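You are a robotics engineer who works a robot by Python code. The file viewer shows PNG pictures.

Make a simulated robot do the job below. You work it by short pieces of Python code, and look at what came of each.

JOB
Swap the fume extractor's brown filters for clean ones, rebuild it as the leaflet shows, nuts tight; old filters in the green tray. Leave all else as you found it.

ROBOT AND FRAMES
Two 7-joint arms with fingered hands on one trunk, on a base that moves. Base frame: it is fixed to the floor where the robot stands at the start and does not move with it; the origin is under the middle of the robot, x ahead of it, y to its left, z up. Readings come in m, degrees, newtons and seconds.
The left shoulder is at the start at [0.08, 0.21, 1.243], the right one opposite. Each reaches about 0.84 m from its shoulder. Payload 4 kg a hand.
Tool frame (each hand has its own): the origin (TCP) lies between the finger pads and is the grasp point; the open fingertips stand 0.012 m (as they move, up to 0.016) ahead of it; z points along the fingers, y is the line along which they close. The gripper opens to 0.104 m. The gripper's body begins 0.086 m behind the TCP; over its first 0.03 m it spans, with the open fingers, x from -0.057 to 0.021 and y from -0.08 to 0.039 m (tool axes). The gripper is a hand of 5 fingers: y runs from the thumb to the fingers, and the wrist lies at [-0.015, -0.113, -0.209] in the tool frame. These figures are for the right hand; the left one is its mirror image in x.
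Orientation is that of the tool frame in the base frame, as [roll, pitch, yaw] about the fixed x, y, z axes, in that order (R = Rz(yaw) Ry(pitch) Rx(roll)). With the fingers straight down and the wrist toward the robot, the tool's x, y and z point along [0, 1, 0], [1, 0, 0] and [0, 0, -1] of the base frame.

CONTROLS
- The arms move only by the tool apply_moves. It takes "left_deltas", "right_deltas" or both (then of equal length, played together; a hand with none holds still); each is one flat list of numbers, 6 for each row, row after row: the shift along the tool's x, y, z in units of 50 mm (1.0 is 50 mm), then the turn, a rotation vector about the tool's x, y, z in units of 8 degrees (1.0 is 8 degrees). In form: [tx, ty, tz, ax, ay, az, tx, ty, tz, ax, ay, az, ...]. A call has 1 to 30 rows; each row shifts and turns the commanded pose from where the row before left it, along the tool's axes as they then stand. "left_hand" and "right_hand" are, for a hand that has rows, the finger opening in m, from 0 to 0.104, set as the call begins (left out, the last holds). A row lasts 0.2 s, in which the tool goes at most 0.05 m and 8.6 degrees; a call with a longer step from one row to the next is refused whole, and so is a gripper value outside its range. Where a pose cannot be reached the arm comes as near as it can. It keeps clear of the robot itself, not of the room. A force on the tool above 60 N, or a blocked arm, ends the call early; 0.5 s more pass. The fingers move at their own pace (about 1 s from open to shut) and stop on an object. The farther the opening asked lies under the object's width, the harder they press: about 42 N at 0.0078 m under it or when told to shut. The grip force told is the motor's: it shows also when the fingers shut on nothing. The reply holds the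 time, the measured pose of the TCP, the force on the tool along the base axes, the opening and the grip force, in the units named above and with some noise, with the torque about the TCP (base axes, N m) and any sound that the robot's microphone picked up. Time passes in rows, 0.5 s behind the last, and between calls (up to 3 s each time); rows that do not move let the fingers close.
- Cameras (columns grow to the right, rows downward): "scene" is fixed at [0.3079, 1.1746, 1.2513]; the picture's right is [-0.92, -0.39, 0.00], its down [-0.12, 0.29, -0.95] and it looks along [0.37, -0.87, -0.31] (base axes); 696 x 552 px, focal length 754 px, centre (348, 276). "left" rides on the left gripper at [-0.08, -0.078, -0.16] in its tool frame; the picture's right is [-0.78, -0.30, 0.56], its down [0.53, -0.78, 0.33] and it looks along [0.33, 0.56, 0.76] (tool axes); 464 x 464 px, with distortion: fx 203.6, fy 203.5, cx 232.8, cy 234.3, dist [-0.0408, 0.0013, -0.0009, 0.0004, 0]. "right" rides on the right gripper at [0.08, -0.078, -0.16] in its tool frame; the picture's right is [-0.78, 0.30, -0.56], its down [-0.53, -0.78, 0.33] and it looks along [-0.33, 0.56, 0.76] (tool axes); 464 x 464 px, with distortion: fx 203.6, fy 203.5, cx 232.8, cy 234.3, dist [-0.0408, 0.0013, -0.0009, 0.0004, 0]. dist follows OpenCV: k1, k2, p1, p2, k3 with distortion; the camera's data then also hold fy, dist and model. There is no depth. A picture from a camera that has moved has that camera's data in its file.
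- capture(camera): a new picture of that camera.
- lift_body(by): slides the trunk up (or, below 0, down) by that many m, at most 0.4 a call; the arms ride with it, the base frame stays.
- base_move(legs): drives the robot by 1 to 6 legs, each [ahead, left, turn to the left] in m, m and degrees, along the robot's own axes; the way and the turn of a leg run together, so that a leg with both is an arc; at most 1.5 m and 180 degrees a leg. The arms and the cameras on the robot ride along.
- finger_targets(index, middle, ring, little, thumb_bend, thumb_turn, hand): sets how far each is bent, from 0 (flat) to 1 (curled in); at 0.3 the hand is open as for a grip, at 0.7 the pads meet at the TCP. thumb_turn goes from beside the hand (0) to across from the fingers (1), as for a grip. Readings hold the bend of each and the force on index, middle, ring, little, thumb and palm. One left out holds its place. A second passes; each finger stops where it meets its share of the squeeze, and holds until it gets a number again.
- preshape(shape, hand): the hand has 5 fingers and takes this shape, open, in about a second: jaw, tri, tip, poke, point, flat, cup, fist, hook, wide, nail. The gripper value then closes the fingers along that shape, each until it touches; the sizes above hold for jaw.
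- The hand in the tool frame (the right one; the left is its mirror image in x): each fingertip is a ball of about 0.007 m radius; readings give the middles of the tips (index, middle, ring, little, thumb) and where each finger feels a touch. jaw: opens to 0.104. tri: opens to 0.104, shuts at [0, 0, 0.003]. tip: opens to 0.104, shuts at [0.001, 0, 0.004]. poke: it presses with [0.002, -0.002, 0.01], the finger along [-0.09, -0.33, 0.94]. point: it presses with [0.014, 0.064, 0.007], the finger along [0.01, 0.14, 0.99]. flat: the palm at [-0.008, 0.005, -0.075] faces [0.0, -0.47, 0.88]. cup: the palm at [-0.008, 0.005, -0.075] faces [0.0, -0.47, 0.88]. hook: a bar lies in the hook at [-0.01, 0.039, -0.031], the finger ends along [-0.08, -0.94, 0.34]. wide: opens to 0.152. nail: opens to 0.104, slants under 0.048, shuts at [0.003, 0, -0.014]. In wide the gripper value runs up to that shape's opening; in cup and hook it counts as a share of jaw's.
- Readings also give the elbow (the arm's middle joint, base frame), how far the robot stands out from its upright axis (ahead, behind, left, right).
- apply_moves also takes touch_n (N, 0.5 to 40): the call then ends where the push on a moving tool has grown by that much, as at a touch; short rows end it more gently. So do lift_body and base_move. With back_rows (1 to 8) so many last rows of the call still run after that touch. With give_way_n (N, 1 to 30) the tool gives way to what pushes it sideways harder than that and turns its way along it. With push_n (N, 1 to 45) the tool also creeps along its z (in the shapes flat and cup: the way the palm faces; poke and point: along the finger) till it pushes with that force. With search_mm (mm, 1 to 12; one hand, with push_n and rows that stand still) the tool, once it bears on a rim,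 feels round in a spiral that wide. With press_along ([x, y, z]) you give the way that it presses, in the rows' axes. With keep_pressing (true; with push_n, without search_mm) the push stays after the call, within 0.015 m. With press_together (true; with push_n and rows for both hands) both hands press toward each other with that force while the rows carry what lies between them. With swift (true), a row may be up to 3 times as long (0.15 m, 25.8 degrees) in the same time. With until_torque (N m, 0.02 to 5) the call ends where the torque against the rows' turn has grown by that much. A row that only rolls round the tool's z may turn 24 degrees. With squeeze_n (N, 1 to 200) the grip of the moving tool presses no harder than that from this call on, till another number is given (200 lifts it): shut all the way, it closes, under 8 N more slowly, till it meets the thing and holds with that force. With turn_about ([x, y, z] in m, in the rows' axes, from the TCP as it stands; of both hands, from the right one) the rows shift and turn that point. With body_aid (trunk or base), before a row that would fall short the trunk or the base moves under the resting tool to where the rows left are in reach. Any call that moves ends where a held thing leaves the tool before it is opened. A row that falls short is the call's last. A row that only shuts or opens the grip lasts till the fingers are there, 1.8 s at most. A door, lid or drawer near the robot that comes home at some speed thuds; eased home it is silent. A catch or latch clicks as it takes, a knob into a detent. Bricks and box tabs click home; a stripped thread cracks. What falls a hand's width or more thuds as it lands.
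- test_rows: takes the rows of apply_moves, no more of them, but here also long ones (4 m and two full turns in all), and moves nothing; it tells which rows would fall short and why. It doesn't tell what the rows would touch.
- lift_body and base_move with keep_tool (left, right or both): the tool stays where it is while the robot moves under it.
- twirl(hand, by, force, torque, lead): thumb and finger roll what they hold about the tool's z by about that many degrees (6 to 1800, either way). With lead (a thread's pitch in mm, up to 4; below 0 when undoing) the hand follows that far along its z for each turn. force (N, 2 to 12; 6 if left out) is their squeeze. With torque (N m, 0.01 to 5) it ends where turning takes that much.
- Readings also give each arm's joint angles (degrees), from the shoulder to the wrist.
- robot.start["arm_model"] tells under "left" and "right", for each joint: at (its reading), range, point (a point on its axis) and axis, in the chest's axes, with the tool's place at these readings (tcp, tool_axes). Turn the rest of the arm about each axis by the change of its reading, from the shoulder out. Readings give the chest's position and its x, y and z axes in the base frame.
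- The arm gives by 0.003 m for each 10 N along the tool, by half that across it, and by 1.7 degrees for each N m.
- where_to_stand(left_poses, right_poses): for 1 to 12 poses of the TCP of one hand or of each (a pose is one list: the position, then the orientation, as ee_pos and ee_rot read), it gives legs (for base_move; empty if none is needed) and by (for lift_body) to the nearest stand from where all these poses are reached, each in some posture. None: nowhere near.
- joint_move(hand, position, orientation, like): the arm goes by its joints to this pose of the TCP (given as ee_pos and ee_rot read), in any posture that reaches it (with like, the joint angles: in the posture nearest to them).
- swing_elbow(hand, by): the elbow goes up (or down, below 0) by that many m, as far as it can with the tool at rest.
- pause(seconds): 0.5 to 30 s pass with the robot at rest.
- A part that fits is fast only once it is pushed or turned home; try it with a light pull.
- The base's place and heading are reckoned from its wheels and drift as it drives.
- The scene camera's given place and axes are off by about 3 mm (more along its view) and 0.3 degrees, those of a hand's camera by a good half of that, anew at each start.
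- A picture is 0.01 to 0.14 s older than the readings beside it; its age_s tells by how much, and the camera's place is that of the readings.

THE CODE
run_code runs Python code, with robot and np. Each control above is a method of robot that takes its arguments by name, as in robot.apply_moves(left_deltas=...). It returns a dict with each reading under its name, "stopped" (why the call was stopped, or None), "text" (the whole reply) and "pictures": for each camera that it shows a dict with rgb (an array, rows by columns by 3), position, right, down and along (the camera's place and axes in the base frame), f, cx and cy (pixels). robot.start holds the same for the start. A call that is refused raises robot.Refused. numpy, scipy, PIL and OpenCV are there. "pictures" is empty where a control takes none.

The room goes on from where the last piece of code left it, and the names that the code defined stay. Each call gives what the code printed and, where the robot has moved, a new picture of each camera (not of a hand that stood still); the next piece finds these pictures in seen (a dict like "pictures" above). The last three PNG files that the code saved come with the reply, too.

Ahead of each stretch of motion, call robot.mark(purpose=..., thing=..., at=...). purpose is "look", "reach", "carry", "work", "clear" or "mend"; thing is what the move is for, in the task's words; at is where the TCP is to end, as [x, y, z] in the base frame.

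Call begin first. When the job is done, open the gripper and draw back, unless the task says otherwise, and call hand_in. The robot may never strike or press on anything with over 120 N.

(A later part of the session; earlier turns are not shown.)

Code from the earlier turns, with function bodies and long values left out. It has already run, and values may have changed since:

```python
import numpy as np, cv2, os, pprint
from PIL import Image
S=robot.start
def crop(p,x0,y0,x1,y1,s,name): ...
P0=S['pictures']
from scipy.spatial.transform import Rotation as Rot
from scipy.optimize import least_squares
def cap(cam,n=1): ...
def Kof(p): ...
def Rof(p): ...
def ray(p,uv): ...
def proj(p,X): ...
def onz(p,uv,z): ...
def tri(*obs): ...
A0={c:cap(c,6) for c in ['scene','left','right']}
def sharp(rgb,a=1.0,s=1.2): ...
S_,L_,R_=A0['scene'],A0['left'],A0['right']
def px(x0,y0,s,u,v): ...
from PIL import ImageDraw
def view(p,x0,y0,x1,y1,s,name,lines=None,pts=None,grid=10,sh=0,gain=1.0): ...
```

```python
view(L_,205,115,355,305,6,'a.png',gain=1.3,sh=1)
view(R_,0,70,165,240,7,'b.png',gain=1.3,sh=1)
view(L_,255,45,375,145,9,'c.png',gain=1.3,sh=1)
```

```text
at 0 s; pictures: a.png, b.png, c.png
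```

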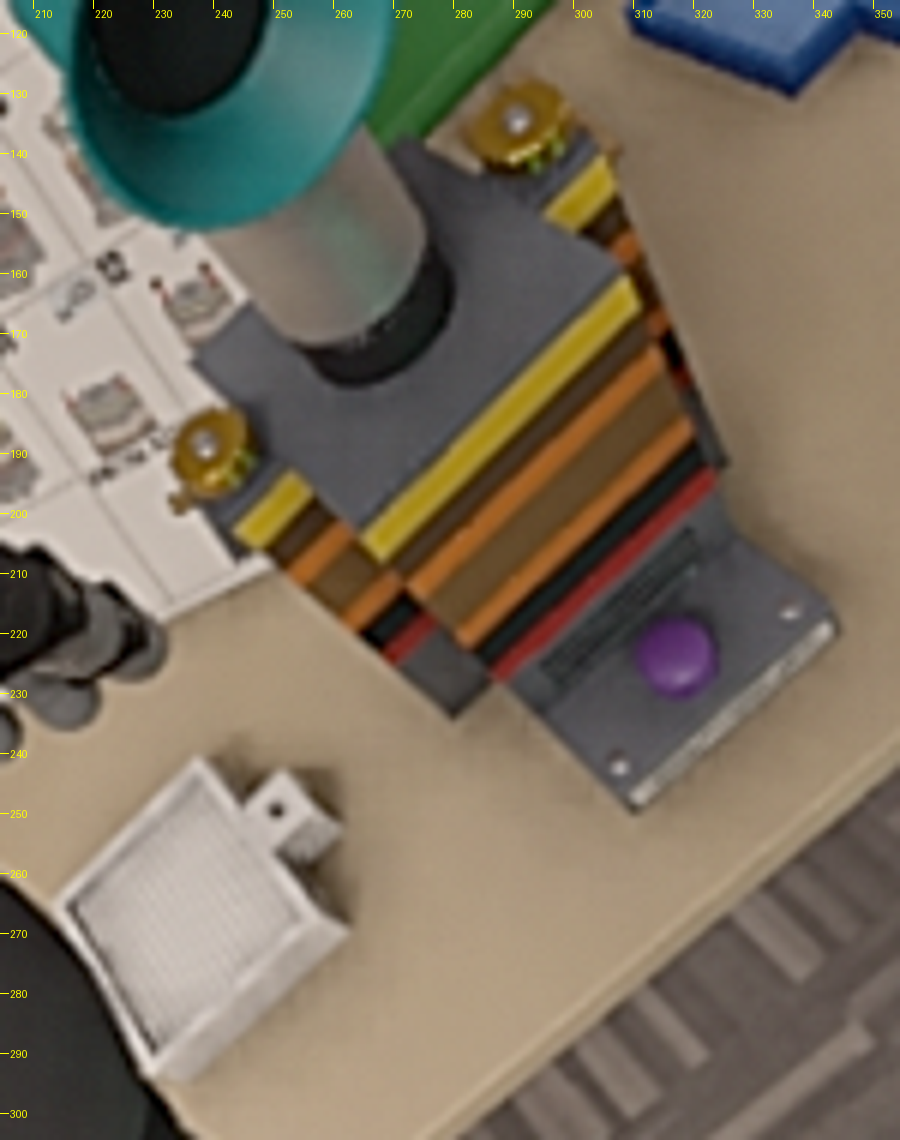

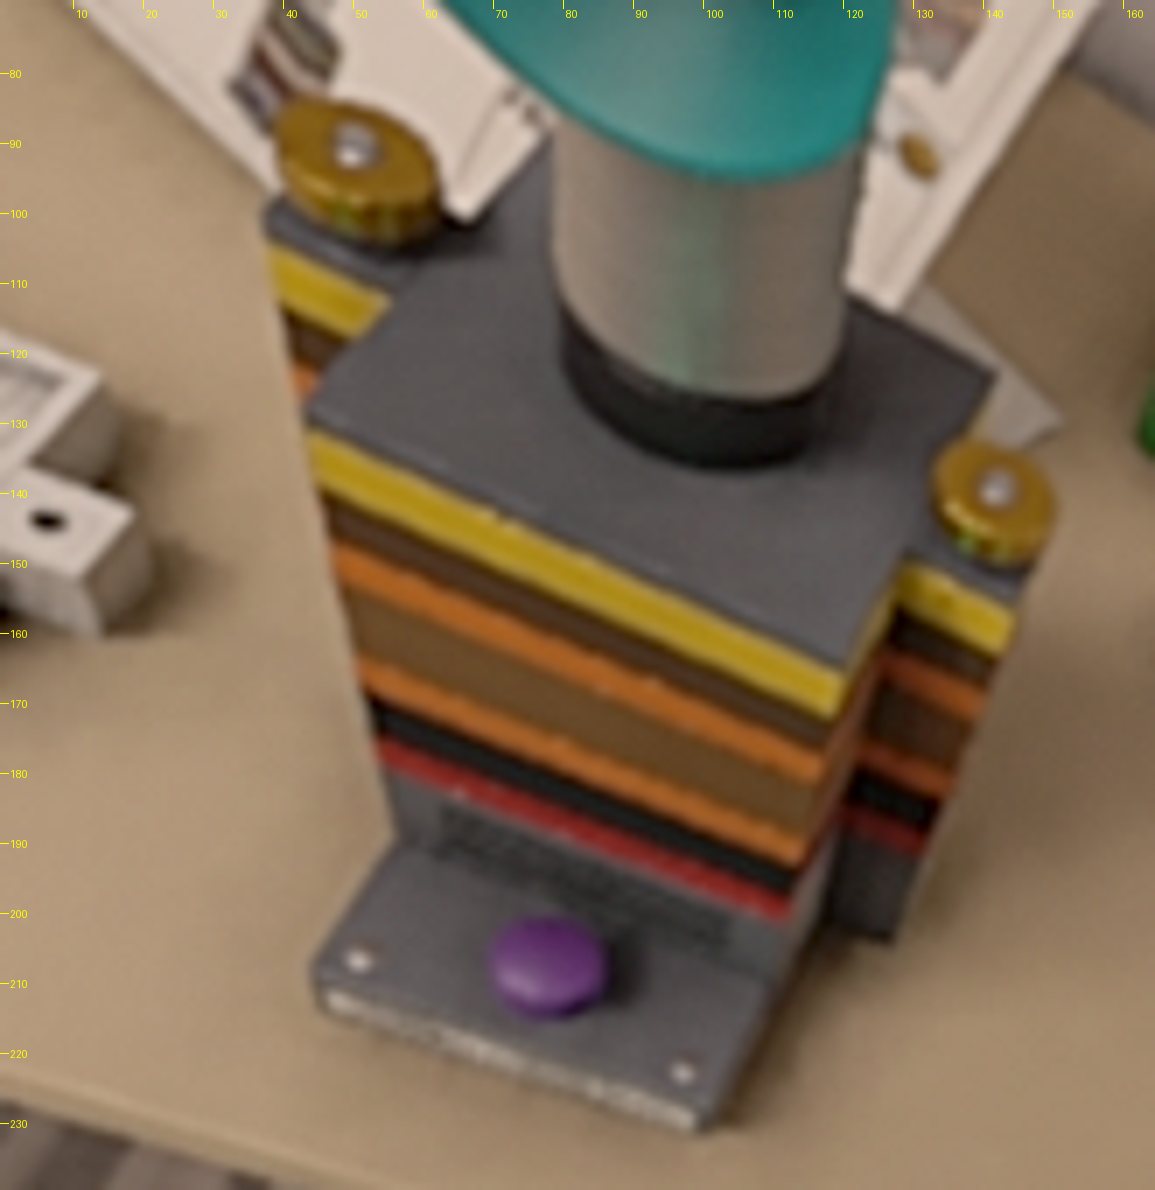

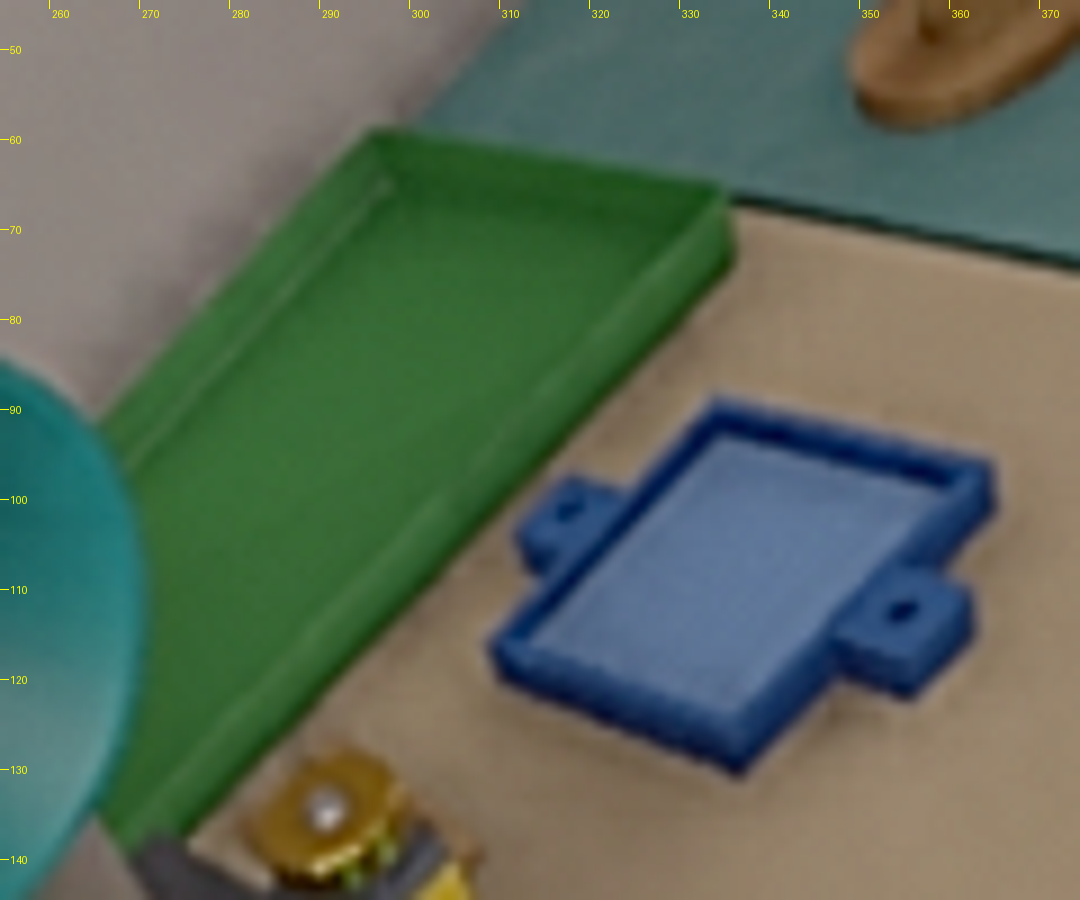

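```python
def corr(p,c):
    q=dict(p);R=Rof(p); R2=Rot.from_rotvec(c[3:]).as_matrix()@R
    q['right'],q['down'],q['along']=R2; q['position']=np.array(p['position'])+R.T@c[:3]; return q
def F(c,yaw,u,v,z):
    y=np.radians(yaw);return np.array([c[0]+u*np.cos(y)-v*np.sin(y),c[1]+u*np.sin(y)+v*np.cos(y),z])
names='ex ey eyaw a b e L r zt zlid zy zdb zo2 zb zo1 zk zr zbase zrod wx wy wyaw bx by byaw'.split()
x0=np.array([.6,.32,12.5,.052,.053,.013,.083,.069,.8,1.006,1.0,.985,.968,.957,.927,.917,.895,.884,1.025,.55,.555,12,.82,.07,100])
sa=lambda u,v:px(335,215,6,u,v); sb=lambda u,v:px(295,415,8,u,v)
la=lambda u,v:px(205,115,6,u,v); rb=lambda u,v:px(0,70,7,u,v); lc=lambda u,v:px(255,45,9,u,v); rc=lambda u,v:px(150,85,9,u,v)
def obs(x):
    d=dict(zip(names,x)); a,b,e,L,r=[d[k] for k in 'a b e L r'.split()]
    E=lambda u,v,z:F((d['ex'],d['ey']),d['eyaw'],u,v,d[z] if isinstance(z,str) else z)
    W=lambda u,v,z:F((d['wx'],d['wy']),d['wyaw'],u,v,z)
    B=lambda u,v,z:F((d['bx'],d['by']),d['byaw'],u,v,z)
    zw=d['zt']+d['zb']-d['zo1']; zB=d['zt']+d['zdb']-d['zo2']; zt=d['zt']
    O=[(0,E(a,b,'zlid'),sa(66,193)),(0,E(-a,b,'zlid'),sa(632,215)),(0,E(-a,-b,'zlid'),sa(661,78)),(0,E(a,-b,'zlid'),sa(152,57)),
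       (0,E(a,b,'zt'),sa(66,1137)),(0,E(-a,b,'zt'),sa(591,1185)),(0,E(e,L,'zt'),sa(240,1222)),(0,E(-e,L,'zt'),sa(376,1234)),(0,E(0,r,'zrod'),sa(340,137))]
    for z,l,rr,bl,fl in [('zy',(252,282),(401,288),(67,228),(630,258)),('zdb',(251,367),(399,373),(66,308),(627,339)),('zo2',(250,461),(396,467),(66,402),(621,432)),('zb',(249,523),(394,530),(66,461),(618,493)),('zo1',(247,676),(391,684),(66,610),(612,645)),('zk',(246,735),(389,743),(66,667),(609,703)),('zr',(245,853),(386,862),(66,781),(604,821)),('zbase',(244,911),(384,919),(66,837),(601,877))]:
        O+=[(0,E(e,L,z),sa(*l)),(0,E(-e,L,z),sa(*rr)),(0,E(a,b,z),sa(*bl)),(0,E(-a,b,z),sa(*fl))]
    O+=[(0,W(a,-b,zw),sb(251,158)),(0,W(-a,-b,zw),sb(1064,227)),(0,W(a,b,zw),sb(82,619)),(0,W(-a,b,zw),sb(1011,713)),(0,W(a,b,zt),sb(88,849)),(0,W(-a,b,zt),sb(998,941)),
        (0,W(0,-r,zw),sb(665,136)),(0,W(0,r,zw),sb(525,741)),(0,W(e,-L,zw),sb(577,79)),(0,W(-e,-L,zw),sb(777,96)),(0,W(e,L,zw),sb(386,801)),(0,W(-e,L,zw),sb(627,825)),(0,W(e,L,zt),sb(386,1032)),(0,W(-e,L,zt),sb(628,1058))]
    O+=[(1,E(0,r,'zrod'),la(205,446)),(1,E(0,-r,'zrod'),la(518,120)),(1,E(-a,b,'zy'),la(361,538)),(1,E(-a,-b,'zy'),la(628,276)),(1,E(a,b,'zlid'),la(190,358)),(1,E(-e,L,'zt'),la(453,720)),
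        (1,E(-a,b,'zdb'),la(383,564)),(1,E(-a,-b,'zdb'),la(641,309)),(1,E(-a,b,'zbase'),la(500,682)),(1,E(-a,-b,'zbase'),la(718,484)),(1,E(-e,L,'zy'),la(234,526)),(1,E(-e,-L,'zy'),la(607,155)),
        (1,W(0,-r,zw),la(277,810)),(1,W(a,-b,zw),la(200,756)),(1,W(a,b,zw),la(55,908)),(1,W(-a,-b,zt),la(351,932)),(1,W(e,-L,zw),la(284,768))]
    O+=[(2,E(0,r,'zrod'),rb(356,147)),(2,E(0,-r,'zrod'),rb(997,488)),(2,E(-a,b,'zy'),rb(307,428)),(2,E(-a,-b,'zy'),rb(842,677)),(2,E(a,-b,'zlid'),rb(998,374)),(2,E(-e,-L,'zt'),rb(893,944)),
        (2,E(-a,-b,'zdb'),rb(834,718)),(2,E(-a,-b,'zbase'),rb(787,922)),(2,E(-e,L,'zy'),rb(268,243)),(2,E(-e,-L,'zy'),rb(1013,618)),(2,W(0,-r,zw),rb(47,521)),(2,W(e,-L,zw),rb(136,514)),(2,W(a,-b,zw),rb(106,374))]
    # blue: v axis points toward the robot
    O+=[(1,B(0,r,zB),lc(903,610)),(1,B(0,-r,zB),lc(570,510)),(2,B(0,r,zB),rc(536,1062)),(2,B(0,-r,zB),rc(588,769)),
        (1,B(-a,-b,zB),lc(716,395)),(1,B(-a,b,zB),lc(993,461)),(1,B(a,b,zt),lc(738,777)),(0,B(-a,-b,zB),px(255,255,9,356,252))]
    return O
def res(z):
    x=z[:len(names)];c=z[len(names):].reshape(3,6)
    ps=[corr(p,ci) for p,ci in zip([S_,L_,R_],c)]
    r=[(proj(ps[i],X)[0]-uv)/(0.35 if i==0 else 0.5) for i,X,uv in obs(x)]
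    pr=c/np.array([[.003,.003,.005]+[np.radians(.3)]*3,[.0017]*3+[np.radians(.2)]*3,[.0017]*3+[np.radians(.2)]*3])
    return np.concatenate([np.ravel(r),pr.ravel()])
sol=least_squares(res,np.r_[x0,np.zeros(18)],x_scale='jac',loss='soft_l1')
M=dict(zip(names,sol.x));C0=sol.x[len(names):].reshape(3,6)
sd=np.sqrt(np.diag(np.linalg.inv(sol.jac.T@sol.jac)))
for k,v,s in zip(names,sol.x,sd):print(k,round(v,4),round(s,4))
print(C0*np.array([1e3]*3+[57.3]*3)); print(np.abs(sol.fun).max(),np.sqrt(np.mean(sol.fun**2)))
Sc,Lc,Rc=[corr(p,ci) for p,ci in zip([S_,L_,R_],C0)]
zt=M['zt']
# top view
def ortho(p,z,x0,x1,y0,y1,s,yaw=0,c=(0,0)):
    U,V=np.meshgrid(np.arange(x1,x0,-1/s),np.arange(y1,y0,-1/s),indexing='ij')
    y=np.radians(yaw);X=np.stack([c[0]+U*np.cos(y)-V*np.sin(y),c[1]+U*np.sin(y)+V*np.cos(y),0*U+z],-1)
    uv=proj(p,X.reshape(-1,3)).reshape(U.shape+(2,)).astype(np.float32)
    im=cv2.remap(p['rgb'],uv[...,0],uv[...,1],cv2.INTER_CUBIC)
    return im
def orthog(p,z,x0,x1,y0,y1,s,name,step=.05,gain=1.2,lines=None):
    im=ortho(p,z,x0,x1,y0,y1,s,M['eyaw'],(M['ex'],M['ey']))
    im=Image.fromarray((255*(im/255.)**(1/gain)).astype(np.uint8));d=ImageDraw.Draw(im)
    for u in np.arange(np.ceil(x0/step),x1/step)*step:
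        d.text((2,(x1-u)*s),'%.3f'%u,fill=(255,255,0))
        for v in np.arange(np.ceil(y0/step),y1/step)*step:
            X,Y=(y1-v)*s+.5,(x1-u)*s+.5;d.line([(X-3,Y),(X+3,Y)],fill=(255,255,0));d.line([(X,Y-3),(X,Y+3)],fill=(255,255,0))
    for v in np.arange(np.ceil(y0/step),y1/step)*step: d.text(((y1-v)*s,2),'%.3f'%v,fill=(255,255,0))
    for L in (lines or []): d.line([((y1-q[1])*s+.5,(x1-q[0])*s+.5) for q in L],fill=(0,255,255))
    im.save(name)
orthog(Rc,zt,-.2,.5,-.65,.3,1300,'a.png')
orthog(Lc,zt,-.2,.5,-.55,.65,1100,'b.png')
orthog(Sc,zt,-.2,.5,-.55,.55,1100,'c.png')
```

```text
ex 0.6026 0.0021
ey 0.3228 0.0015
eyaw 12.8244 0.1885
a 0.0549 0.0003
b 0.0548 0.0004
e 0.014 0.0001
L 0.083 0.0005
r 0.0693 0.0005
zt 0.7992 0.0031
zlid 1.0063 0.0021
zy 0.9988 0.0021
zdb 0.9821 0.0022
zo2 0.963 0.0022
zb 0.9502 0.0023
zo1 0.9187 0.0024
zk 0.9062 0.0025
zr 0.8809 0.0026
zbase 0.8686 0.0027
zrod 1.0238 0.002
wx 0.5471 0.0019
wy 0.554 0.0021
wyaw 13.9366 0.1872
bx 0.8275 0.0036
by 0.0742 0.0025
byaw 104.4615 0.4837
[[-1.8547  0.3494  3.0653 -0.0217 -0.1524  0.0556]
 [-0.0423  0.2956 -0.0349  0.1809 -0.0279  0.1783]
 [ 0.1505  0.2542 -0.3308  0.1156  0.0659  0.068 ]]
2.300729053755991 0.5888188003168869
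at 0 s; pictures: a.png, b.png, c.png
```

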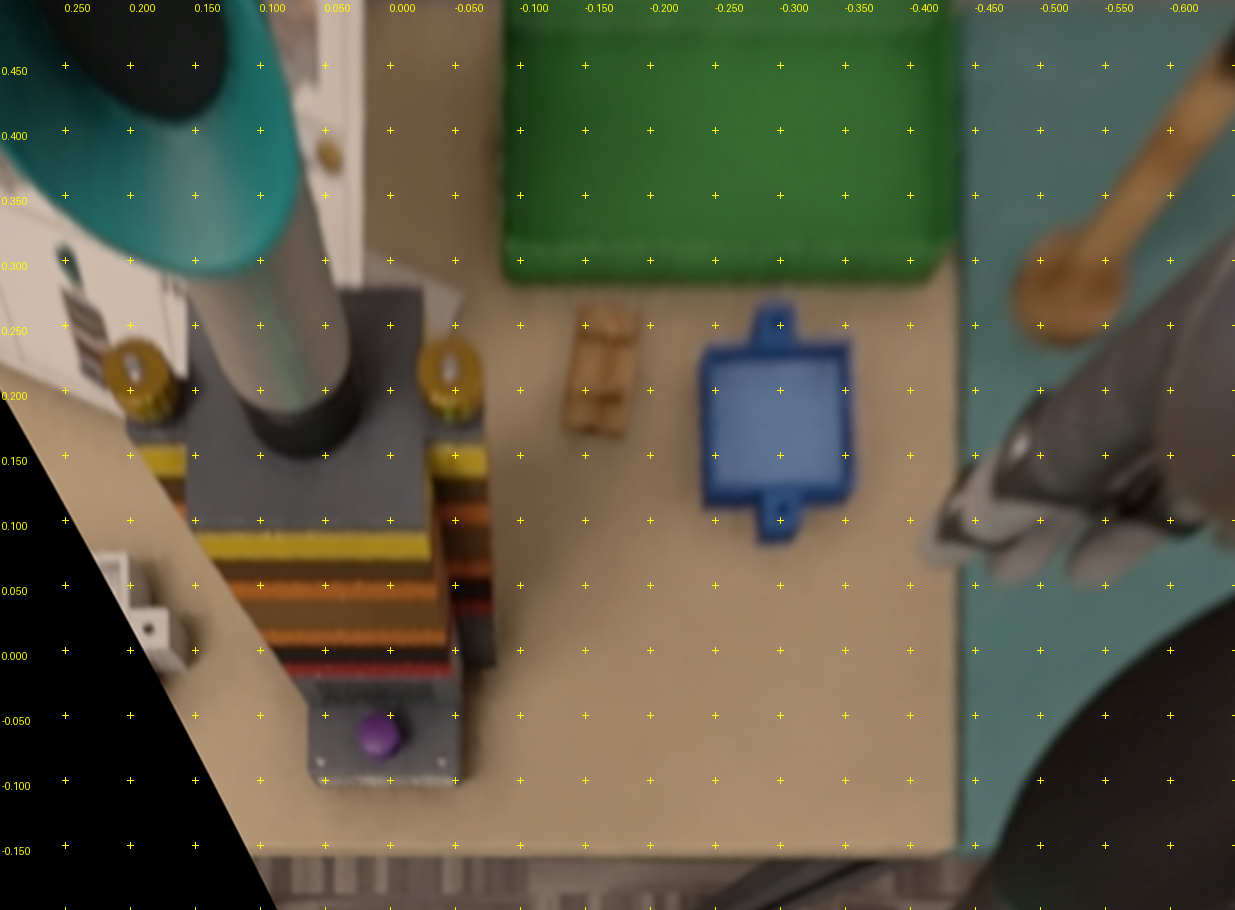

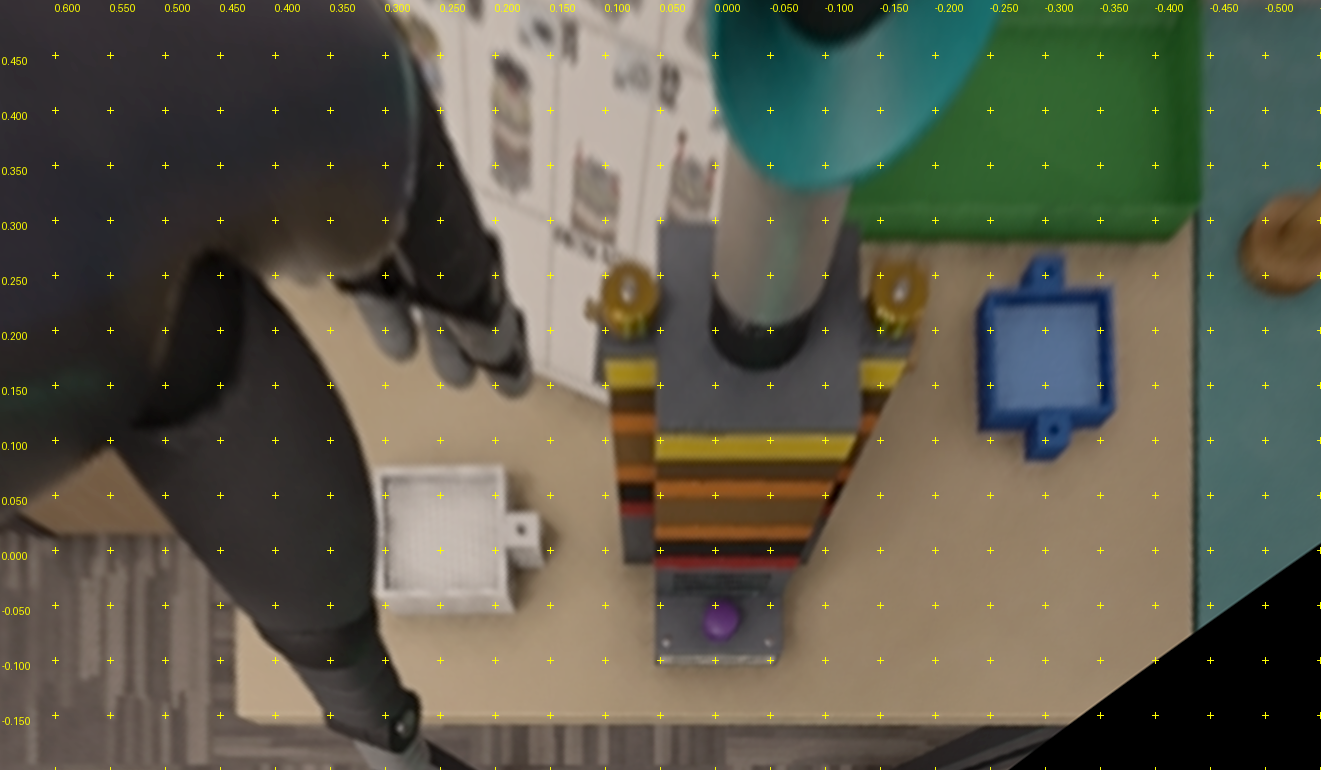

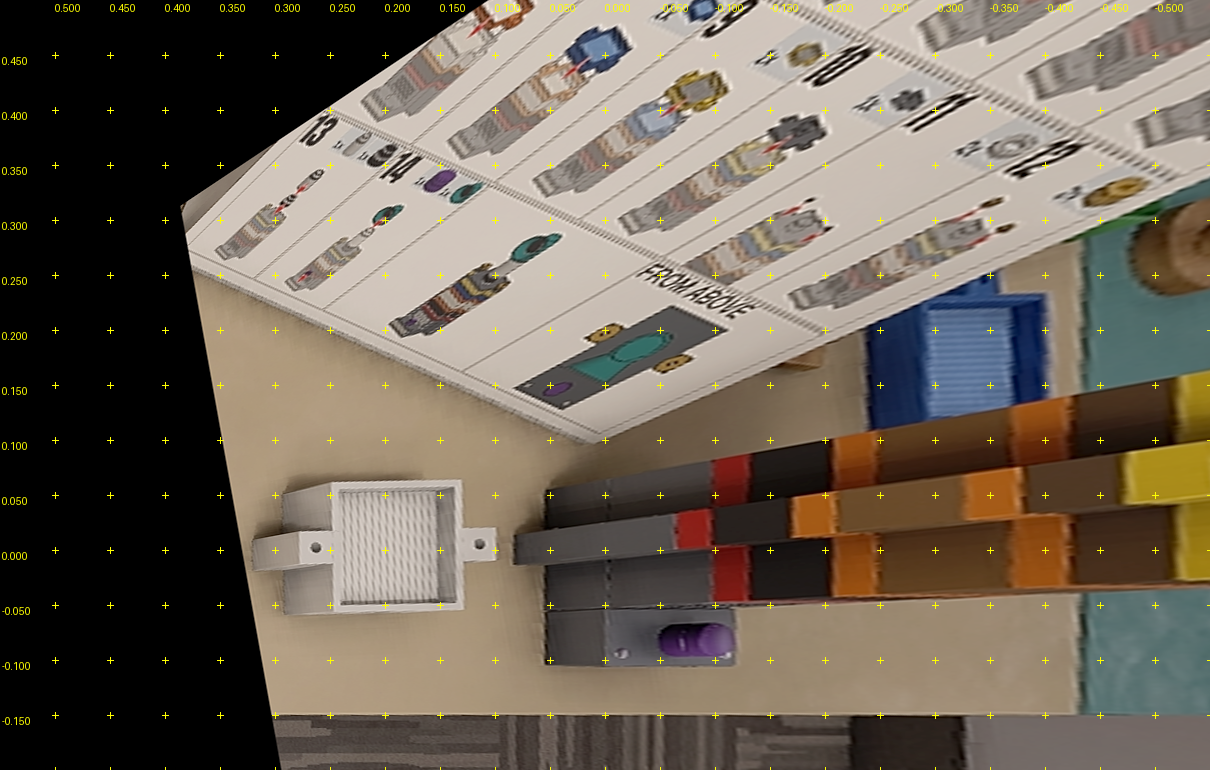

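```python
EC=np.array([M['ex'],M['ey']]);EY=M['eyaw']
def E(u,v,z): return F(EC,EY,u,v,z)
def toE(X):
    y=np.radians(EY);d=np.array(X[:2])-EC
    return np.array([d[0]*np.cos(y)+d[1]*np.sin(y),-d[0]*np.sin(y)+d[1]*np.cos(y),X[2] if len(X)>2 else 0])
X,e=tri((Lc,lc(372,128)),(Rc,rc(900,527)));print('tray far right top',toE(X),e)
X,e=tri((Lc,lc(727,187)),(Sc,px(255,255,9,165,90)));print('tray near right top',toE(X),e)
for n,uv in [('near-left bottom',(112,428)),('near-right bottom',(826,848))]: print(n,toE(onz(Rc,rc(*uv),zt)))
for n,uv in [('far-left top',(270,90)),('far-right top',(900,527)),('near-left top',(135,385))]: print(n,toE(onz(Rc,rc(*uv),zt+.03)))
print('near right bottom L',toE(onz(Lc,lc(738,262),zt)))
def onv(p,uv,v):
    o,d=ray(p,uv);o=toE(o);y=np.radians(EY);d=np.array([d[0]*np.cos(y)+d[1]*np.sin(y),-d[0]*np.sin(y)+d[1]*np.cos(y),d[2]])
    return o+d*(v-o[1])/d[1]
sc=lambda u,v:px(365,75,7,u,v)
for n,uv in [('cone top',(577,62)),('cone bottom',(550,575)),('hood top',(255,140)),('hood bot L',(85,615)),('hood bot R',(402,622)),('silver bot L',(76,992)),('silver bot R',(392,1000)),('black bot L',(78,1132)),('black bot R',(386,1138))]:
    print(n,onv(Sc,sc(*uv),0))
s10=lambda u,v:px(335,205,10,u,v)
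for n,uv in [('nut top L',(432,342)),('nut top R',(696,350)),('nut bot L',(432,412)),('nut bot R',(694,420)),('collar L',(490,455)),('collar R',(630,462)),('rod L',(530,330)),('rod R',(600,330))]:
    print(n,onv(Sc,s10(*uv),M['r']))
X,e=tri((Sc,(226.3,177.5)),(Rc,px(0,0,4,684,190)));print('leaflet top right',toE(X),e)
print('leaflet bottom right',toE(onz(Sc,(320,388),zt)))
print('peg neighbour',toE(onz(Sc,(290,266),zt)), onv(Sc,(289,181),-0.52))
print('robot',toE([0,0,0]))
AM=S['arm_model']
def fk(h,q,full=False):
    m=AM[h];R=np.eye(3);t=np.zeros(3);P=[];Ax=[]
    for i in range(7):
        a=np.array(m['axis'][i]);a=a/np.linalg.norm(a);p=np.array(m['point'][i])
        P.append(R@p+t);Ax.append(R@a)
        Ri=Rot.from_rotvec(a*np.radians(q[i]-m['at'][i])).as_matrix()
        t=R@(p-Ri@p)+t;R=R@Ri
    T=np.array(m['tool_axes']).T
    if full:return R@np.array(m['tcp'])+t,R@T,np.array(P),np.array(Ax)
    return R@np.array(m['tcp'])+t,R@T
for h in ['left','right']:
    print(h,fk(h,[0,0,0,0,0,0,0],True))
```

```text
tray far right top [ 0.4782 -0.4164  0.8242] [0.114  0.1033]
tray near right top [ 0.2778 -0.4119  0.8288] [0.2114 0.3423]
near-left bottom [ 0.2879 -0.0873  0.7992]
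near-right bottom [ 0.2847 -0.4134  0.7992]
far-left top [ 0.4735 -0.0885  0.8292]
far-right top [ 0.4697 -0.4131  0.8292]
near-left top [ 0.2798 -0.089   0.8292]
near right bottom L [ 0.2808 -0.4126  0.7992]
cone top [-0.0528  0.      1.1901]
cone bottom [-0.0519 -0.      1.1062]
hood top [-0.0004  0.      1.1768]
hood bot L [0.027 0.    1.097]
hood bot R [-0.0273  0.      1.0975]
silver bot L [0.0276 0.     1.0308]
silver bot R [-0.0277  0.      1.0318]
black bot L [0.0269 0.     1.0054]
black bot R [-0.0274  0.      1.007 ]
nut top L [0.015  0.0693 1.0216]
nut top R [-0.0152  0.0693  1.0221]
nut bot L [0.0149 0.0693 1.0133]
nut bot R [-0.0152  0.0693  1.0139]
collar L [0.0081 0.0693 1.0085]
collar R [-0.008   0.0693  1.0085]
rod L [0.0038 0.0693 1.0235]
rod R [-0.0042  0.0693  1.0239]
leaflet top right [ 0.2309 -0.0399  1.0654] [1.0842 0.7573]
leaflet bottom right [0.096  0.0156 0.7992]
peg neighbour [ 0.2668 -0.4982  0.7992] [ 0.2705 -0.52    0.9661]
robot [-0.6593 -0.181   0.    ]
left (array([ 0.0444,  0.1941, -0.8348]), array([[-0.0001,  0.7998, -0.6003],
       [ 1.    ,  0.0013,  0.0016],
       [ 0.002 , -0.6003, -0.7998]]), array([[ 0.0777,  0.2074,  0.0707],
       [ 0.0779,  0.2075,  0.0007],
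       [ 0.0781,  0.2076, -0.0893],
       [ 0.0586,  0.2081, -0.2993],
       [ 0.0788,  0.2082, -0.3952],
       [ 0.0793,  0.2086, -0.5993],
       [ 0.0794,  0.2087, -0.6694]]), array([[-0.0018, -0.002 ,  1.    ],
       [ 0.0001, -1.    , -0.002 ],
       [-0.0018, -0.002 ,  1.    ],
       [ 0.0001, -1.    , -0.002 ],
       [-0.0019, -0.002 ,  1.    ],
       [ 0.0002, -1.    , -0.002 ],
       [-0.0018, -0.002 ,  1.    ]]))
right (array([ 0.044 , -0.1958, -0.8357]), array([[-0.0001,  0.7997, -0.6004],
       [ 1.    ,  0.0013,  0.0015],
       [ 0.002 , -0.6004, -0.7997]]), array([[ 0.0777, -0.2126,  0.0698],
       [ 0.0778, -0.2125, -0.0002],
       [ 0.078 , -0.2123, -0.0902],
       [ 0.0583, -0.2118, -0.3002],
       [ 0.0785, -0.2117, -0.3962],
       [ 0.0789, -0.2112, -0.6002],
       [ 0.079 , -0.2112, -0.6702]]), array([[ 0.0018,  0.002 , -1.    ],
       [ 0.    , -1.    , -0.002 ],
       [ 0.0018,  0.002 , -1.    ],
       [ 0.0001, -1.    , -0.0019],
       [ 0.0019,  0.002 , -1.    ],
       [ 0.0001, -1.    , -0.0019],
       [ 0.0018,  0.0019, -1.    ]]))
at 0 s; pictures: none, as the robot has not moved
```

```python
view(R_,0,260,330,464,3.5,'a.png',gain=1.5,grid=20)
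view(L_,200,140,464,464,3.5,'b.png',gain=1.5,grid=20)
def Rtool(yaw,tiltx=0,tilty=0):
    # yaw relative to bench; fingers down; tilts about tool x / tool y in deg
    R0=np.array([[0,1,0],[1,0,0],[0,0,-1.]]).T
    return Rot.from_euler('z',EY+yaw,degrees=True).as_matrix()@R0@Rot.from_rotvec(np.radians([tiltx,tilty,0])).as_matrix()
def rpy(R): return Rot.from_matrix(R).as_euler('xyz',degrees=True)
def pose(p,R): return [float(x) for x in list(p)+list(rpy(R))]
for yaw in [0,60,90]:
    r=robot.where_to_stand(right_poses=[pose(E(.377,-.325,.815),Rtool(yaw)),pose(E(.377,-.175,.815),Rtool(yaw)),pose(E(0,0,1.06),Rtool(0))])
    print(yaw,{k:v for k,v in r.items() if k!='pictures'} if r else r)
for n,uv in [('base front',(90,347)),('base c1',(137,370)),('base c2',(148,405)),('col',(40,444)),('col2',(88,452))]:
    print(n,[onz(R_,uv,z) for z in (0.15,0.25,0.35)])
print('foot',toE(onz(Rc,(155,298),0.03)),toE(onz(Lc,(418,236),0.0)),toE(onz(Lc,(303,326),0.02)))
```

```text
0 {'stopped': None, 'text': 'legs: [[0.3, 0.15, 0.0], [0.0, 0.0, 30.0]]\nby: -0.1', 'legs': [[0.3, 0.15, 0.0], [0.0, 0.0, 30.0]], 'by': -0.1}
60 {'stopped': None, 'text': 'legs: [[0.375, 0.15, 0.0], [0.0, 0.0, 60.0]]\nby: 0.0', 'legs': [[0.375, 0.15, 0.0], [0.0, 0.0, 60.0]], 'by': 0.0}
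90 {'stopped': None, 'text': 'legs: [[0.375, 0.15, 0.0], [0.0, 0.0, 60.0]]\nby: 0.0', 'legs': [[0.375, 0.15, 0.0], [0.0, 0.0, 60.0]], 'by': 0.0}
base front [array([0.2516, 0.0945, 0.15  ]), array([0.2593, 0.1001, 0.25  ]), array([0.2671, 0.1058, 0.35  ])]
base c1 [array([ 0.2296, -0.1419,  0.15  ]), array([ 0.2393, -0.1161,  0.25  ]), array([ 0.249 , -0.0903,  0.35  ])]
base c2 [array([ 0.1152, -0.2604,  0.15  ]), array([ 0.1346, -0.2245,  0.25  ]), array([ 0.154 , -0.1886,  0.35  ])]
col [array([-0.0909,  0.0711,  0.15  ]), array([-0.0539,  0.0787,  0.25  ]), array([-0.017 ,  0.0863,  0.35  ])]
col2 [array([-0.0837, -0.1041,  0.15  ]), array([-0.0473, -0.0815,  0.25  ]), array([-0.0109, -0.0589,  0.35  ])]
foot [-0.1186 -0.389   0.03  ] [-0.1229 -0.3912  0.    ] [-0.1161  0.3802  0.02  ]
at 0 s; pictures: scene, a.png, b.png
```

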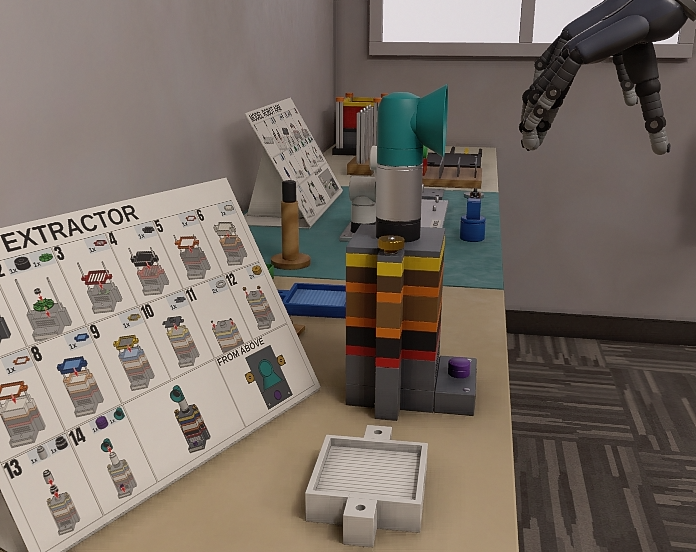

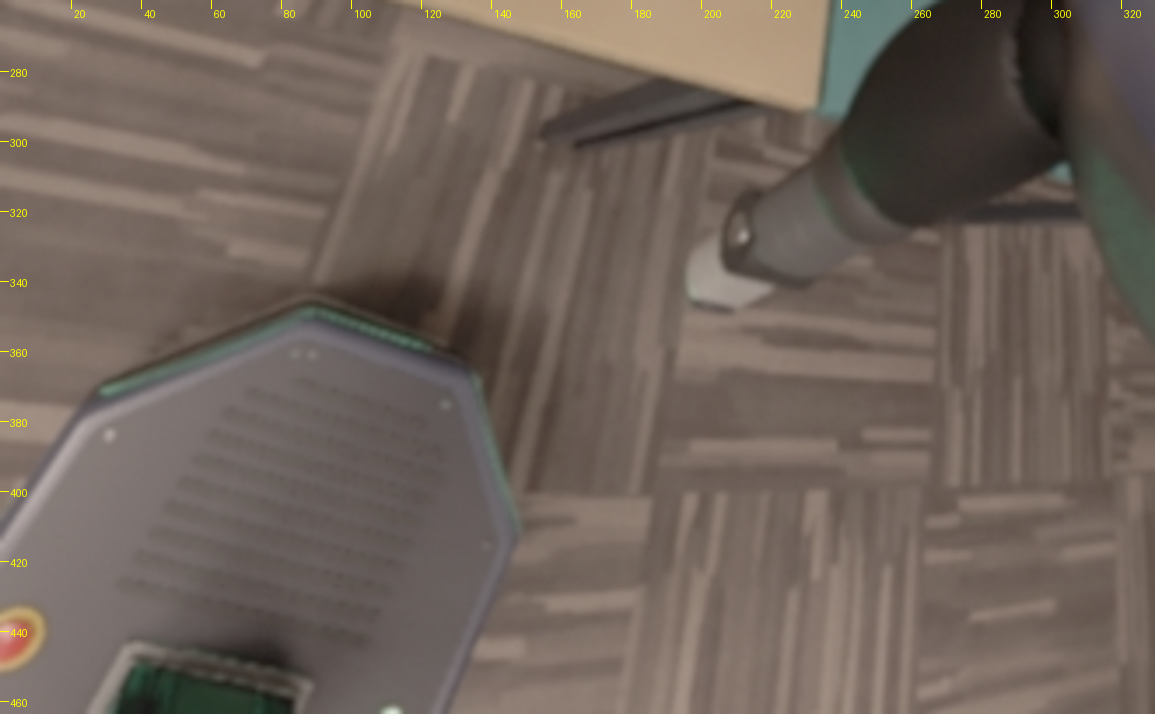

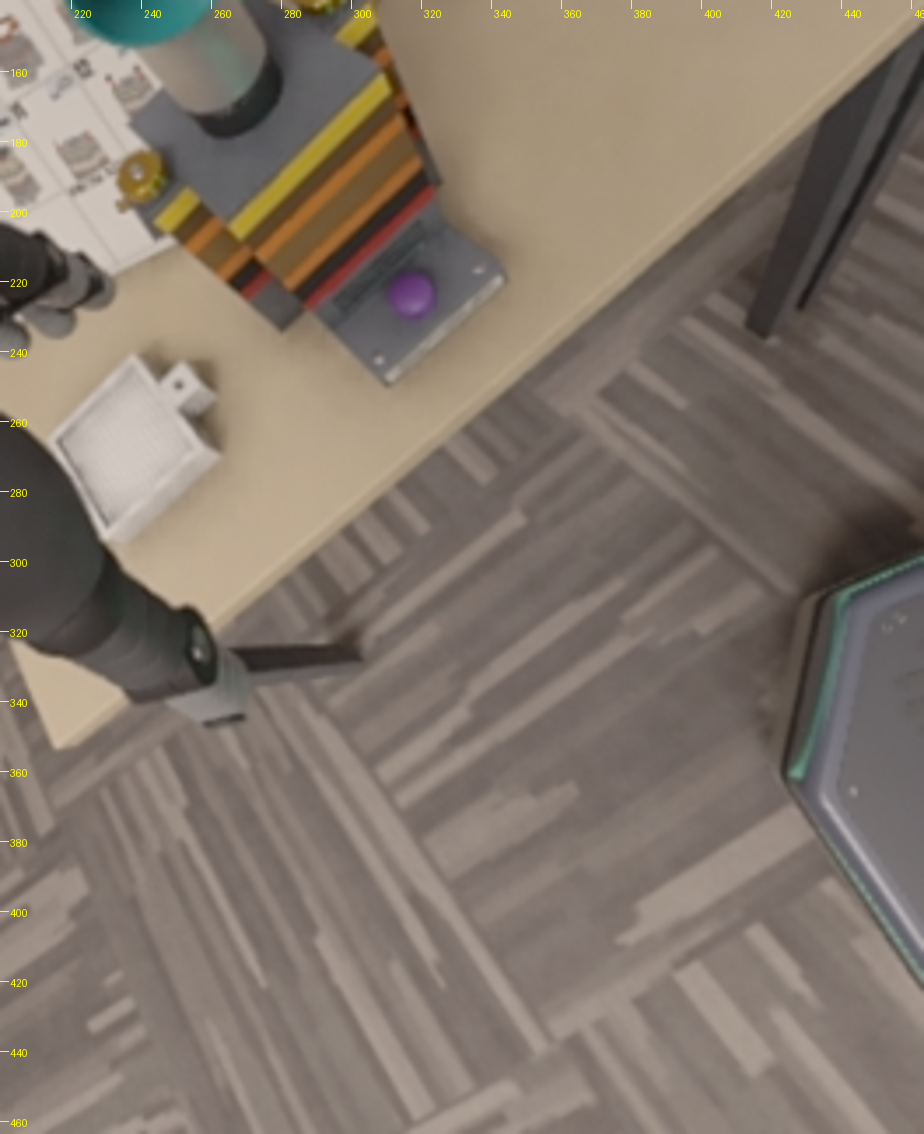

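```python
WR={'right':np.array([-.015,-.113,-.209]),'left':np.array([.015,-.113,-.209])}
RNG=np.array(AM['right']['range'],float)
def fkq(h,q):
    # fast own FK in the chest frame (ideal geometry)
    s=1 if h=='left' else -1
    q=np.radians(q)
    def Rz(a): c,sn=np.cos(a),np.sin(a);return np.array([[c,-sn,0],[sn,c,0],[0,0,1]])
    def Ry(a): c,sn=np.cos(a),np.sin(a);return np.array([[c,0,sn],[0,1,0],[-sn,0,c]])
    sh=np.array([.078,.21*s,0]);R=Rz(s*q[0])@Ry(-q[1])@Rz(s*q[2]);el=sh+R@np.array([-.02,0,-.3])
    R=R@Ry(-q[3]);w=el+R@np.array([.02,0,-.3]);R=R@Rz(s*q[4])@Ry(-q[5])@Rz(s*q[6])
    T=R@np.array([[0,.8,-.6],[1,0,0],[0,-.6,-.8]])
    return w-T@WR[h],T,sh,el,w
for h in ['left','right']: print(fkq(h,AM[h]['at'])[:2],AM[h]['tcp'])
def wrap(a): return (np.array(a)+180)%360-180
def iks(h,p,T,n=72):
    # all postures by elbow swivel; p,T in chest frame; normal shoulder branch and both wrist branches
    s=1 if h=='left' else -1
    sh=np.array([.078,.21*s,0]);w=p+T@WR[h];d=np.linalg.norm(w-sh);l=np.hypot(.3,.02);dl=np.arctan2(.02,.3)
    if d>2*l: return []
    q4=2*np.arccos(d/2/l)-2*dl
    ax=(w-sh)/d;e1=np.array([0,0,-1.])+ax*ax[2];e1/=np.linalg.norm(e1);e2=np.cross(ax,e1)*s
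    out=[]
    for sw in np.arange(-180,180,360/n):
        o=e1*np.cos(np.radians(sw))+e2*np.sin(np.radians(sw));el=(sh+w)/2+o*np.sqrt(l*l-d*d/4)
        a=(el-sh)/l;b=(w-el)/l;ny=-np.cross(a,b);ny/=np.linalg.norm(ny)
        a0=np.array([-.02,0,-.3])/l;y0=np.array([0,1.,0])
        R3=np.array([a,ny,np.cross(a,ny)]).T@np.array([a0,y0,np.cross(a0,y0)])
        A=Rot.from_matrix(R3).as_euler('ZYZ')
        R4=R3@Rot.from_euler('y',-q4).as_matrix()
        B=Rot.from_matrix(R4.T@T@np.array([[0,.8,-.6],[1,0,0],[0,-.6,-.8]]).T).as_euler('ZYZ')
        for fa in (0,1):
            for fb in (0,1):
                a_=A if fa else np.array([A[0]+np.pi,-A[1],A[2]+np.pi]); b_=B if fb else np.array([B[0]+np.pi,-B[1],B[2]+np.pi])
                q=wrap(np.degrees([s*a_[0],-a_[1],s*a_[2],q4,s*b_[0],-b_[1],s*b_[2]]))
                out.append((sw,q,min((q-RNG[:,0]).min(),(RNG[:,1]-q).min()),el,w))
    return out
def chestT(st,z):
    R=Rot.from_euler('z',EY+st[2],degrees=True).as_matrix();return E(st[0],st[1],z),R
def segd(a,b,c=np.zeros(2)):
    t=np.linspace(0,1,11)[:,None];P=a+t*(b-a);return P
def best(h,p,R,st,z):
    c,Rc_=chestT(st,z);sol=iks(h,Rc_.T@(p-c),Rc_.T@R,36);B=None
    for sw,q,m,el,w in sol:
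        if q[1]<-20 or q[5]>0 or not(-20<=sw<=120): continue
        P=segd(el,w);cl=np.hypot(P[:,0],P[:,1]).min()
        sc_=min(m,(cl-.18)*400,25)-abs(sw-40)*.05
        if B is None or sc_>B[0]:B=(sc_,sw,q,m,cl,c+Rc_@el)
    return B
def Rside(yaw,down=0):
    # right hand, fingers horizontal along +v turned by yaw, index on top
    R0=np.array([[0,0,1],[1,0,0],[0,1,0.]]).T
    return Rot.from_euler('z',EY+yaw,degrees=True).as_matrix()@R0@Rot.from_rotvec([0,-np.radians(down),0]).as_matrix()
poses={'nutR':('right',E(0,-.069,1.017),Rtool(25)),'nutL':('left',E(0,.069,1.017),Rtool(-25)),'duct':('right',E(0,0,1.08),Rside(0)),'ductup':('right',E(0,0,1.13),Rside(0)),
 'liddown':('right',E(-.06,-.345,.885),Rside(0)),'plateTop':('right',E(0,0,1.05),Rtool(0)),'plateLow':('right',E(0,0,.94),Rtool(0)),'LplateTop':('left',E(0,0,1.06),Rtool(0)),'LplateLow':('left',E(0,0,.94),Rtool(0)),
 'white':('left',E(0,.238,.82),Rtool(0)),'blue':('right',E(.164,-.292,.81),Rtool(90)),'park':('right',E(-.03,-.19,.81),Rtool(30)),
 'trayA0':('right',E(.36,-.32,.815),Rtool(0)),'trayB0':('right',E(.39,-.175,.815),Rtool(0)),'trayA90':('right',E(.377,-.325,.815),Rtool(90)),'trayB90':('right',E(.377,-.17,.815),Rtool(90)),'trayB60':('right',E(.377,-.17,.815),Rtool(60)),'trayA60':('right',E(.377,-.325,.815),Rtool(60))}
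import warnings;warnings.filterwarnings('ignore')
for st in [(-.40,-.08,10),(-.36,-.08,20),(-.33,-.10,25),(-.36,-.12,35)]:
    print('stand',st)
    for k,(h,p,R) in poses.items():
        o=[]
        for z in (1.1,1.2,1.3,1.4):
            B=best(h,p,R,st,z);o.append('   --   ' if B is None else '%4.0f/%3.0f'%(B[0],B[1]))
        print('  %-10s'%k,o)
```

```text
(array([ 0.3715,  0.3892, -0.0944]), array([[-0.0007,  1.    ,  0.0023],
       [ 1.    ,  0.0007,  0.0002],
       [ 0.0002,  0.0023, -1.    ]])) [0.3714, 0.3869, -0.0933]
(array([ 0.4166,  0.0785, -0.0784]), array([[-0.0001,  1.    ,  0.0029],
       [ 1.    ,  0.0001,  0.001 ],
       [ 0.001 ,  0.0029, -1.    ]])) [0.4165, 0.0761, -0.0779]
stand (-0.4, -0.08, 10)
  nutR       ['  18/ 90', '  20/ 80', '  23/ 60', '  25/ 40']
  nutL       ['  23/ 70', '  24/ 60', '  25/ 40', '  25/ 40']
  duct       ['  11/ 40', '  19/ 40', '  24/ 10', '  24/ 10']
  ductup     ['  11/ 40', '  14/ 40', '  24/ 10', '  24/ 10']
  liddown    ['   8/ 20', '  12/ 30', '  10/ 30', '   --   ']
  plateTop   ['   4/100', '  12/100', '  20/100', '  22/ 90']
  plateLow   ['  13/100', '  20/100', '  22/ 90', '  25/ 40']
  LplateTop  ['  11/ 90', '  19/ 90', '  22/ 90', '  25/ 40']
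  LplateLow  ['  21/ 90', '  23/ 80', '  25/ 40', '  25/ 40']
  white      ['  25/ 40', '  24/ 10', '  24/ 20', '  24/ 60']
  blue       ['  24/ 60', '  25/ 40', '  25/ 40', '   --   ']
  park       ['  11/ 40', '  15/ 70', '   6/ 60', '  21/ 10']
  trayA0     ['  25/ 40', '  25/ 40', '   --   ', '   --   ']
  trayB0     ['  24/ 40', '   5/ 40', '   --   ', '   --   ']
  trayA90    ['   --   ', '   --   ', '   --   ', '   --   ']
  trayB90    ['   --   ', '   --   ', '   --   ', '   --   ']
  trayB60    ['   --   ', '   --   ', '   --   ', '   --   ']
  trayA60    ['   --   ', '   --   ', '   --   ', '   --   ']
stand (-0.36, -0.08, 20)
  nutR       ['  11/ 90', '   6/ 80', '  10/ 40', '  21/ 10']
  nutL       ['  23/ 80', '  24/ 60', '  25/ 40', '  25/ 40']
  duct       ['  -3/ 40', '   6/ 80', '  -5/ 70', ' -11/ 70']
  ductup     ['  -4/ 40', '   1/ 50', '  -0/ 70', '  -9/ 70']
  liddown    ['  -6/ 20', '  -2/ 30', '  -1/ 30', '   --   ']
  plateTop   ['  -2/110', '   7/110', '  18/110', '  19/100']
  plateLow   ['   8/110', '  19/110', '  20/100', '  24/ 30']
  LplateTop  ['  11/ 90', '  19/ 90', '  22/ 90', '  25/ 40']
  LplateLow  ['  20/ 90', '  23/ 80', '  25/ 40', '  25/ 40']
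  white      ['  25/ 40', '  25/ 40', '  24/ 50', '  25/ 40']
  blue       ['  24/ 60', '  24/ 50', '  25/ 40', '  25/ 40']
  park       ['  -4/ 90', '  -6/ 90', ' -12/ 80', ' -15/ 80']
  trayA0     ['  25/ 40', '  25/ 40', '  25/ 40', '   --   ']
  trayB0     ['  25/ 40', '  25/ 40', '  25/ 40', '   --   ']
  trayA90    ['   --   ', '   --   ', '   --   ', '   --   ']
  trayB90    ['   --   ', '   --   ', '   --   ', '   --   ']
  trayB60    ['  25/ 40', '  23/ 40', '   --   ', '   --   ']
  trayA60    ['  19/ 40', '   --   ', '   --   ', '   --   ']
stand (-0.33, -0.1, 25)
  nutR       ['   9/100', '   1/ 80', '   6/ 40', '  12/ 60']
  nutL       ['  24/ 70', '  23/ 60', '  25/ 40', '  25/ 40']
  duct       [' -10/ 40', '  -4/ 70', ' -15/ 70', ' -18/ 70']
  ductup     [' -11/ 40', '  -4/ 40', ' -11/ 70', ' -17/ 70']
  liddown    [' -14/ 20', '  -9/ 30', '  -8/ 30', '   --   ']
  plateTop   ['  -3/110', '   6/110', '  14/110', '  18/110']
  plateLow   ['   7/110', '  15/110', '  17/110', '  19/ 80']
  LplateTop  ['  11/ 90', '  19/ 90', '  22/ 90', '  25/ 40']
  LplateLow  ['  21/ 90', '  23/ 80', '  25/ 40', '  25/ 40']
  white      ['  25/ 40', '  25/ 40', '  24/ 50', '  25/ 40']
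  blue       ['  15/ 50', '  16/110', '  21/ 30', '  25/ 40']
  park       [' -10/ 90', ' -18/ 80', ' -23/ 80', ' -25/ 80']
  trayA0     ['  25/ 40', '  25/ 40', '  25/ 40', '  25/ 40']
  trayB0     ['  25/ 40', '  25/ 40', '  25/ 40', '  14/ 40']
  trayA90    ['   6/ 40', '   --   ', '   --   ', '   --   ']
  trayB90    ['  25/ 40', '  13/ 40', '   --   ', '   --   ']
  trayB60    ['  25/ 40', '  25/ 40', '  24/ 40', '   --   ']
  trayA60    ['  25/ 40', '  25/ 40', '  -2/ 40', '   --   ']
stand (-0.36, -0.12, 35)
  nutR       ['   8/100', '   0/ 80', '   5/ 40', '  10/ 60']
  nutL       ['  24/ 70', '  24/ 50', '  25/ 40', '  25/ 40']
  duct       [' -10/ 40', '  -5/ 70', ' -15/ 70', ' -19/ 70']
  ductup     [' -11/ 40', '  -5/ 60', ' -11/ 70', ' -17/ 70']
  liddown    [' -14/ 20', '  -9/ 30', '  -7/ 30', '   --   ']
  plateTop   ['  -3/110', '   7/110', '  15/110', '  18/110']
  plateLow   ['   8/110', '  15/110', '  16/110', '  22/ 20']
  LplateTop  ['  14/ 90', '  22/ 90', '  24/ 70', '  25/ 40']
  LplateLow  ['  23/ 80', '  24/ 60', '  25/ 40', '  25/ 40']
  white      ['  25/ 40', '  25/ 40', '  25/ 40', '  25/ 40']
  blue       ['  10/ 40', '  11/ 30', '  19/ 20', '  24/ 30']
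  park       [' -10/110', ' -18/100', ' -23/100', ' -25/100']
  trayA0     ['  25/ 40', '  25/ 40', '  25/ 40', '  25/ 40']
  trayB0     ['  25/ 40', '  25/ 40', '  25/ 40', '  11/ 40']
  trayA90    ['   --   ', '   --   ', '   --   ', '   --   ']
  trayB90    ['  25/ 40', '   7/ 40', '   --   ', '   --   ']
  trayB60    ['  25/ 40', '  25/ 40', '  21/ 40', '   --   ']
  trayA60    ['  25/ 40', '  25/ 40', '   --   ', '   --   ']
at 0 s; pictures: none, as the robot has not moved
```

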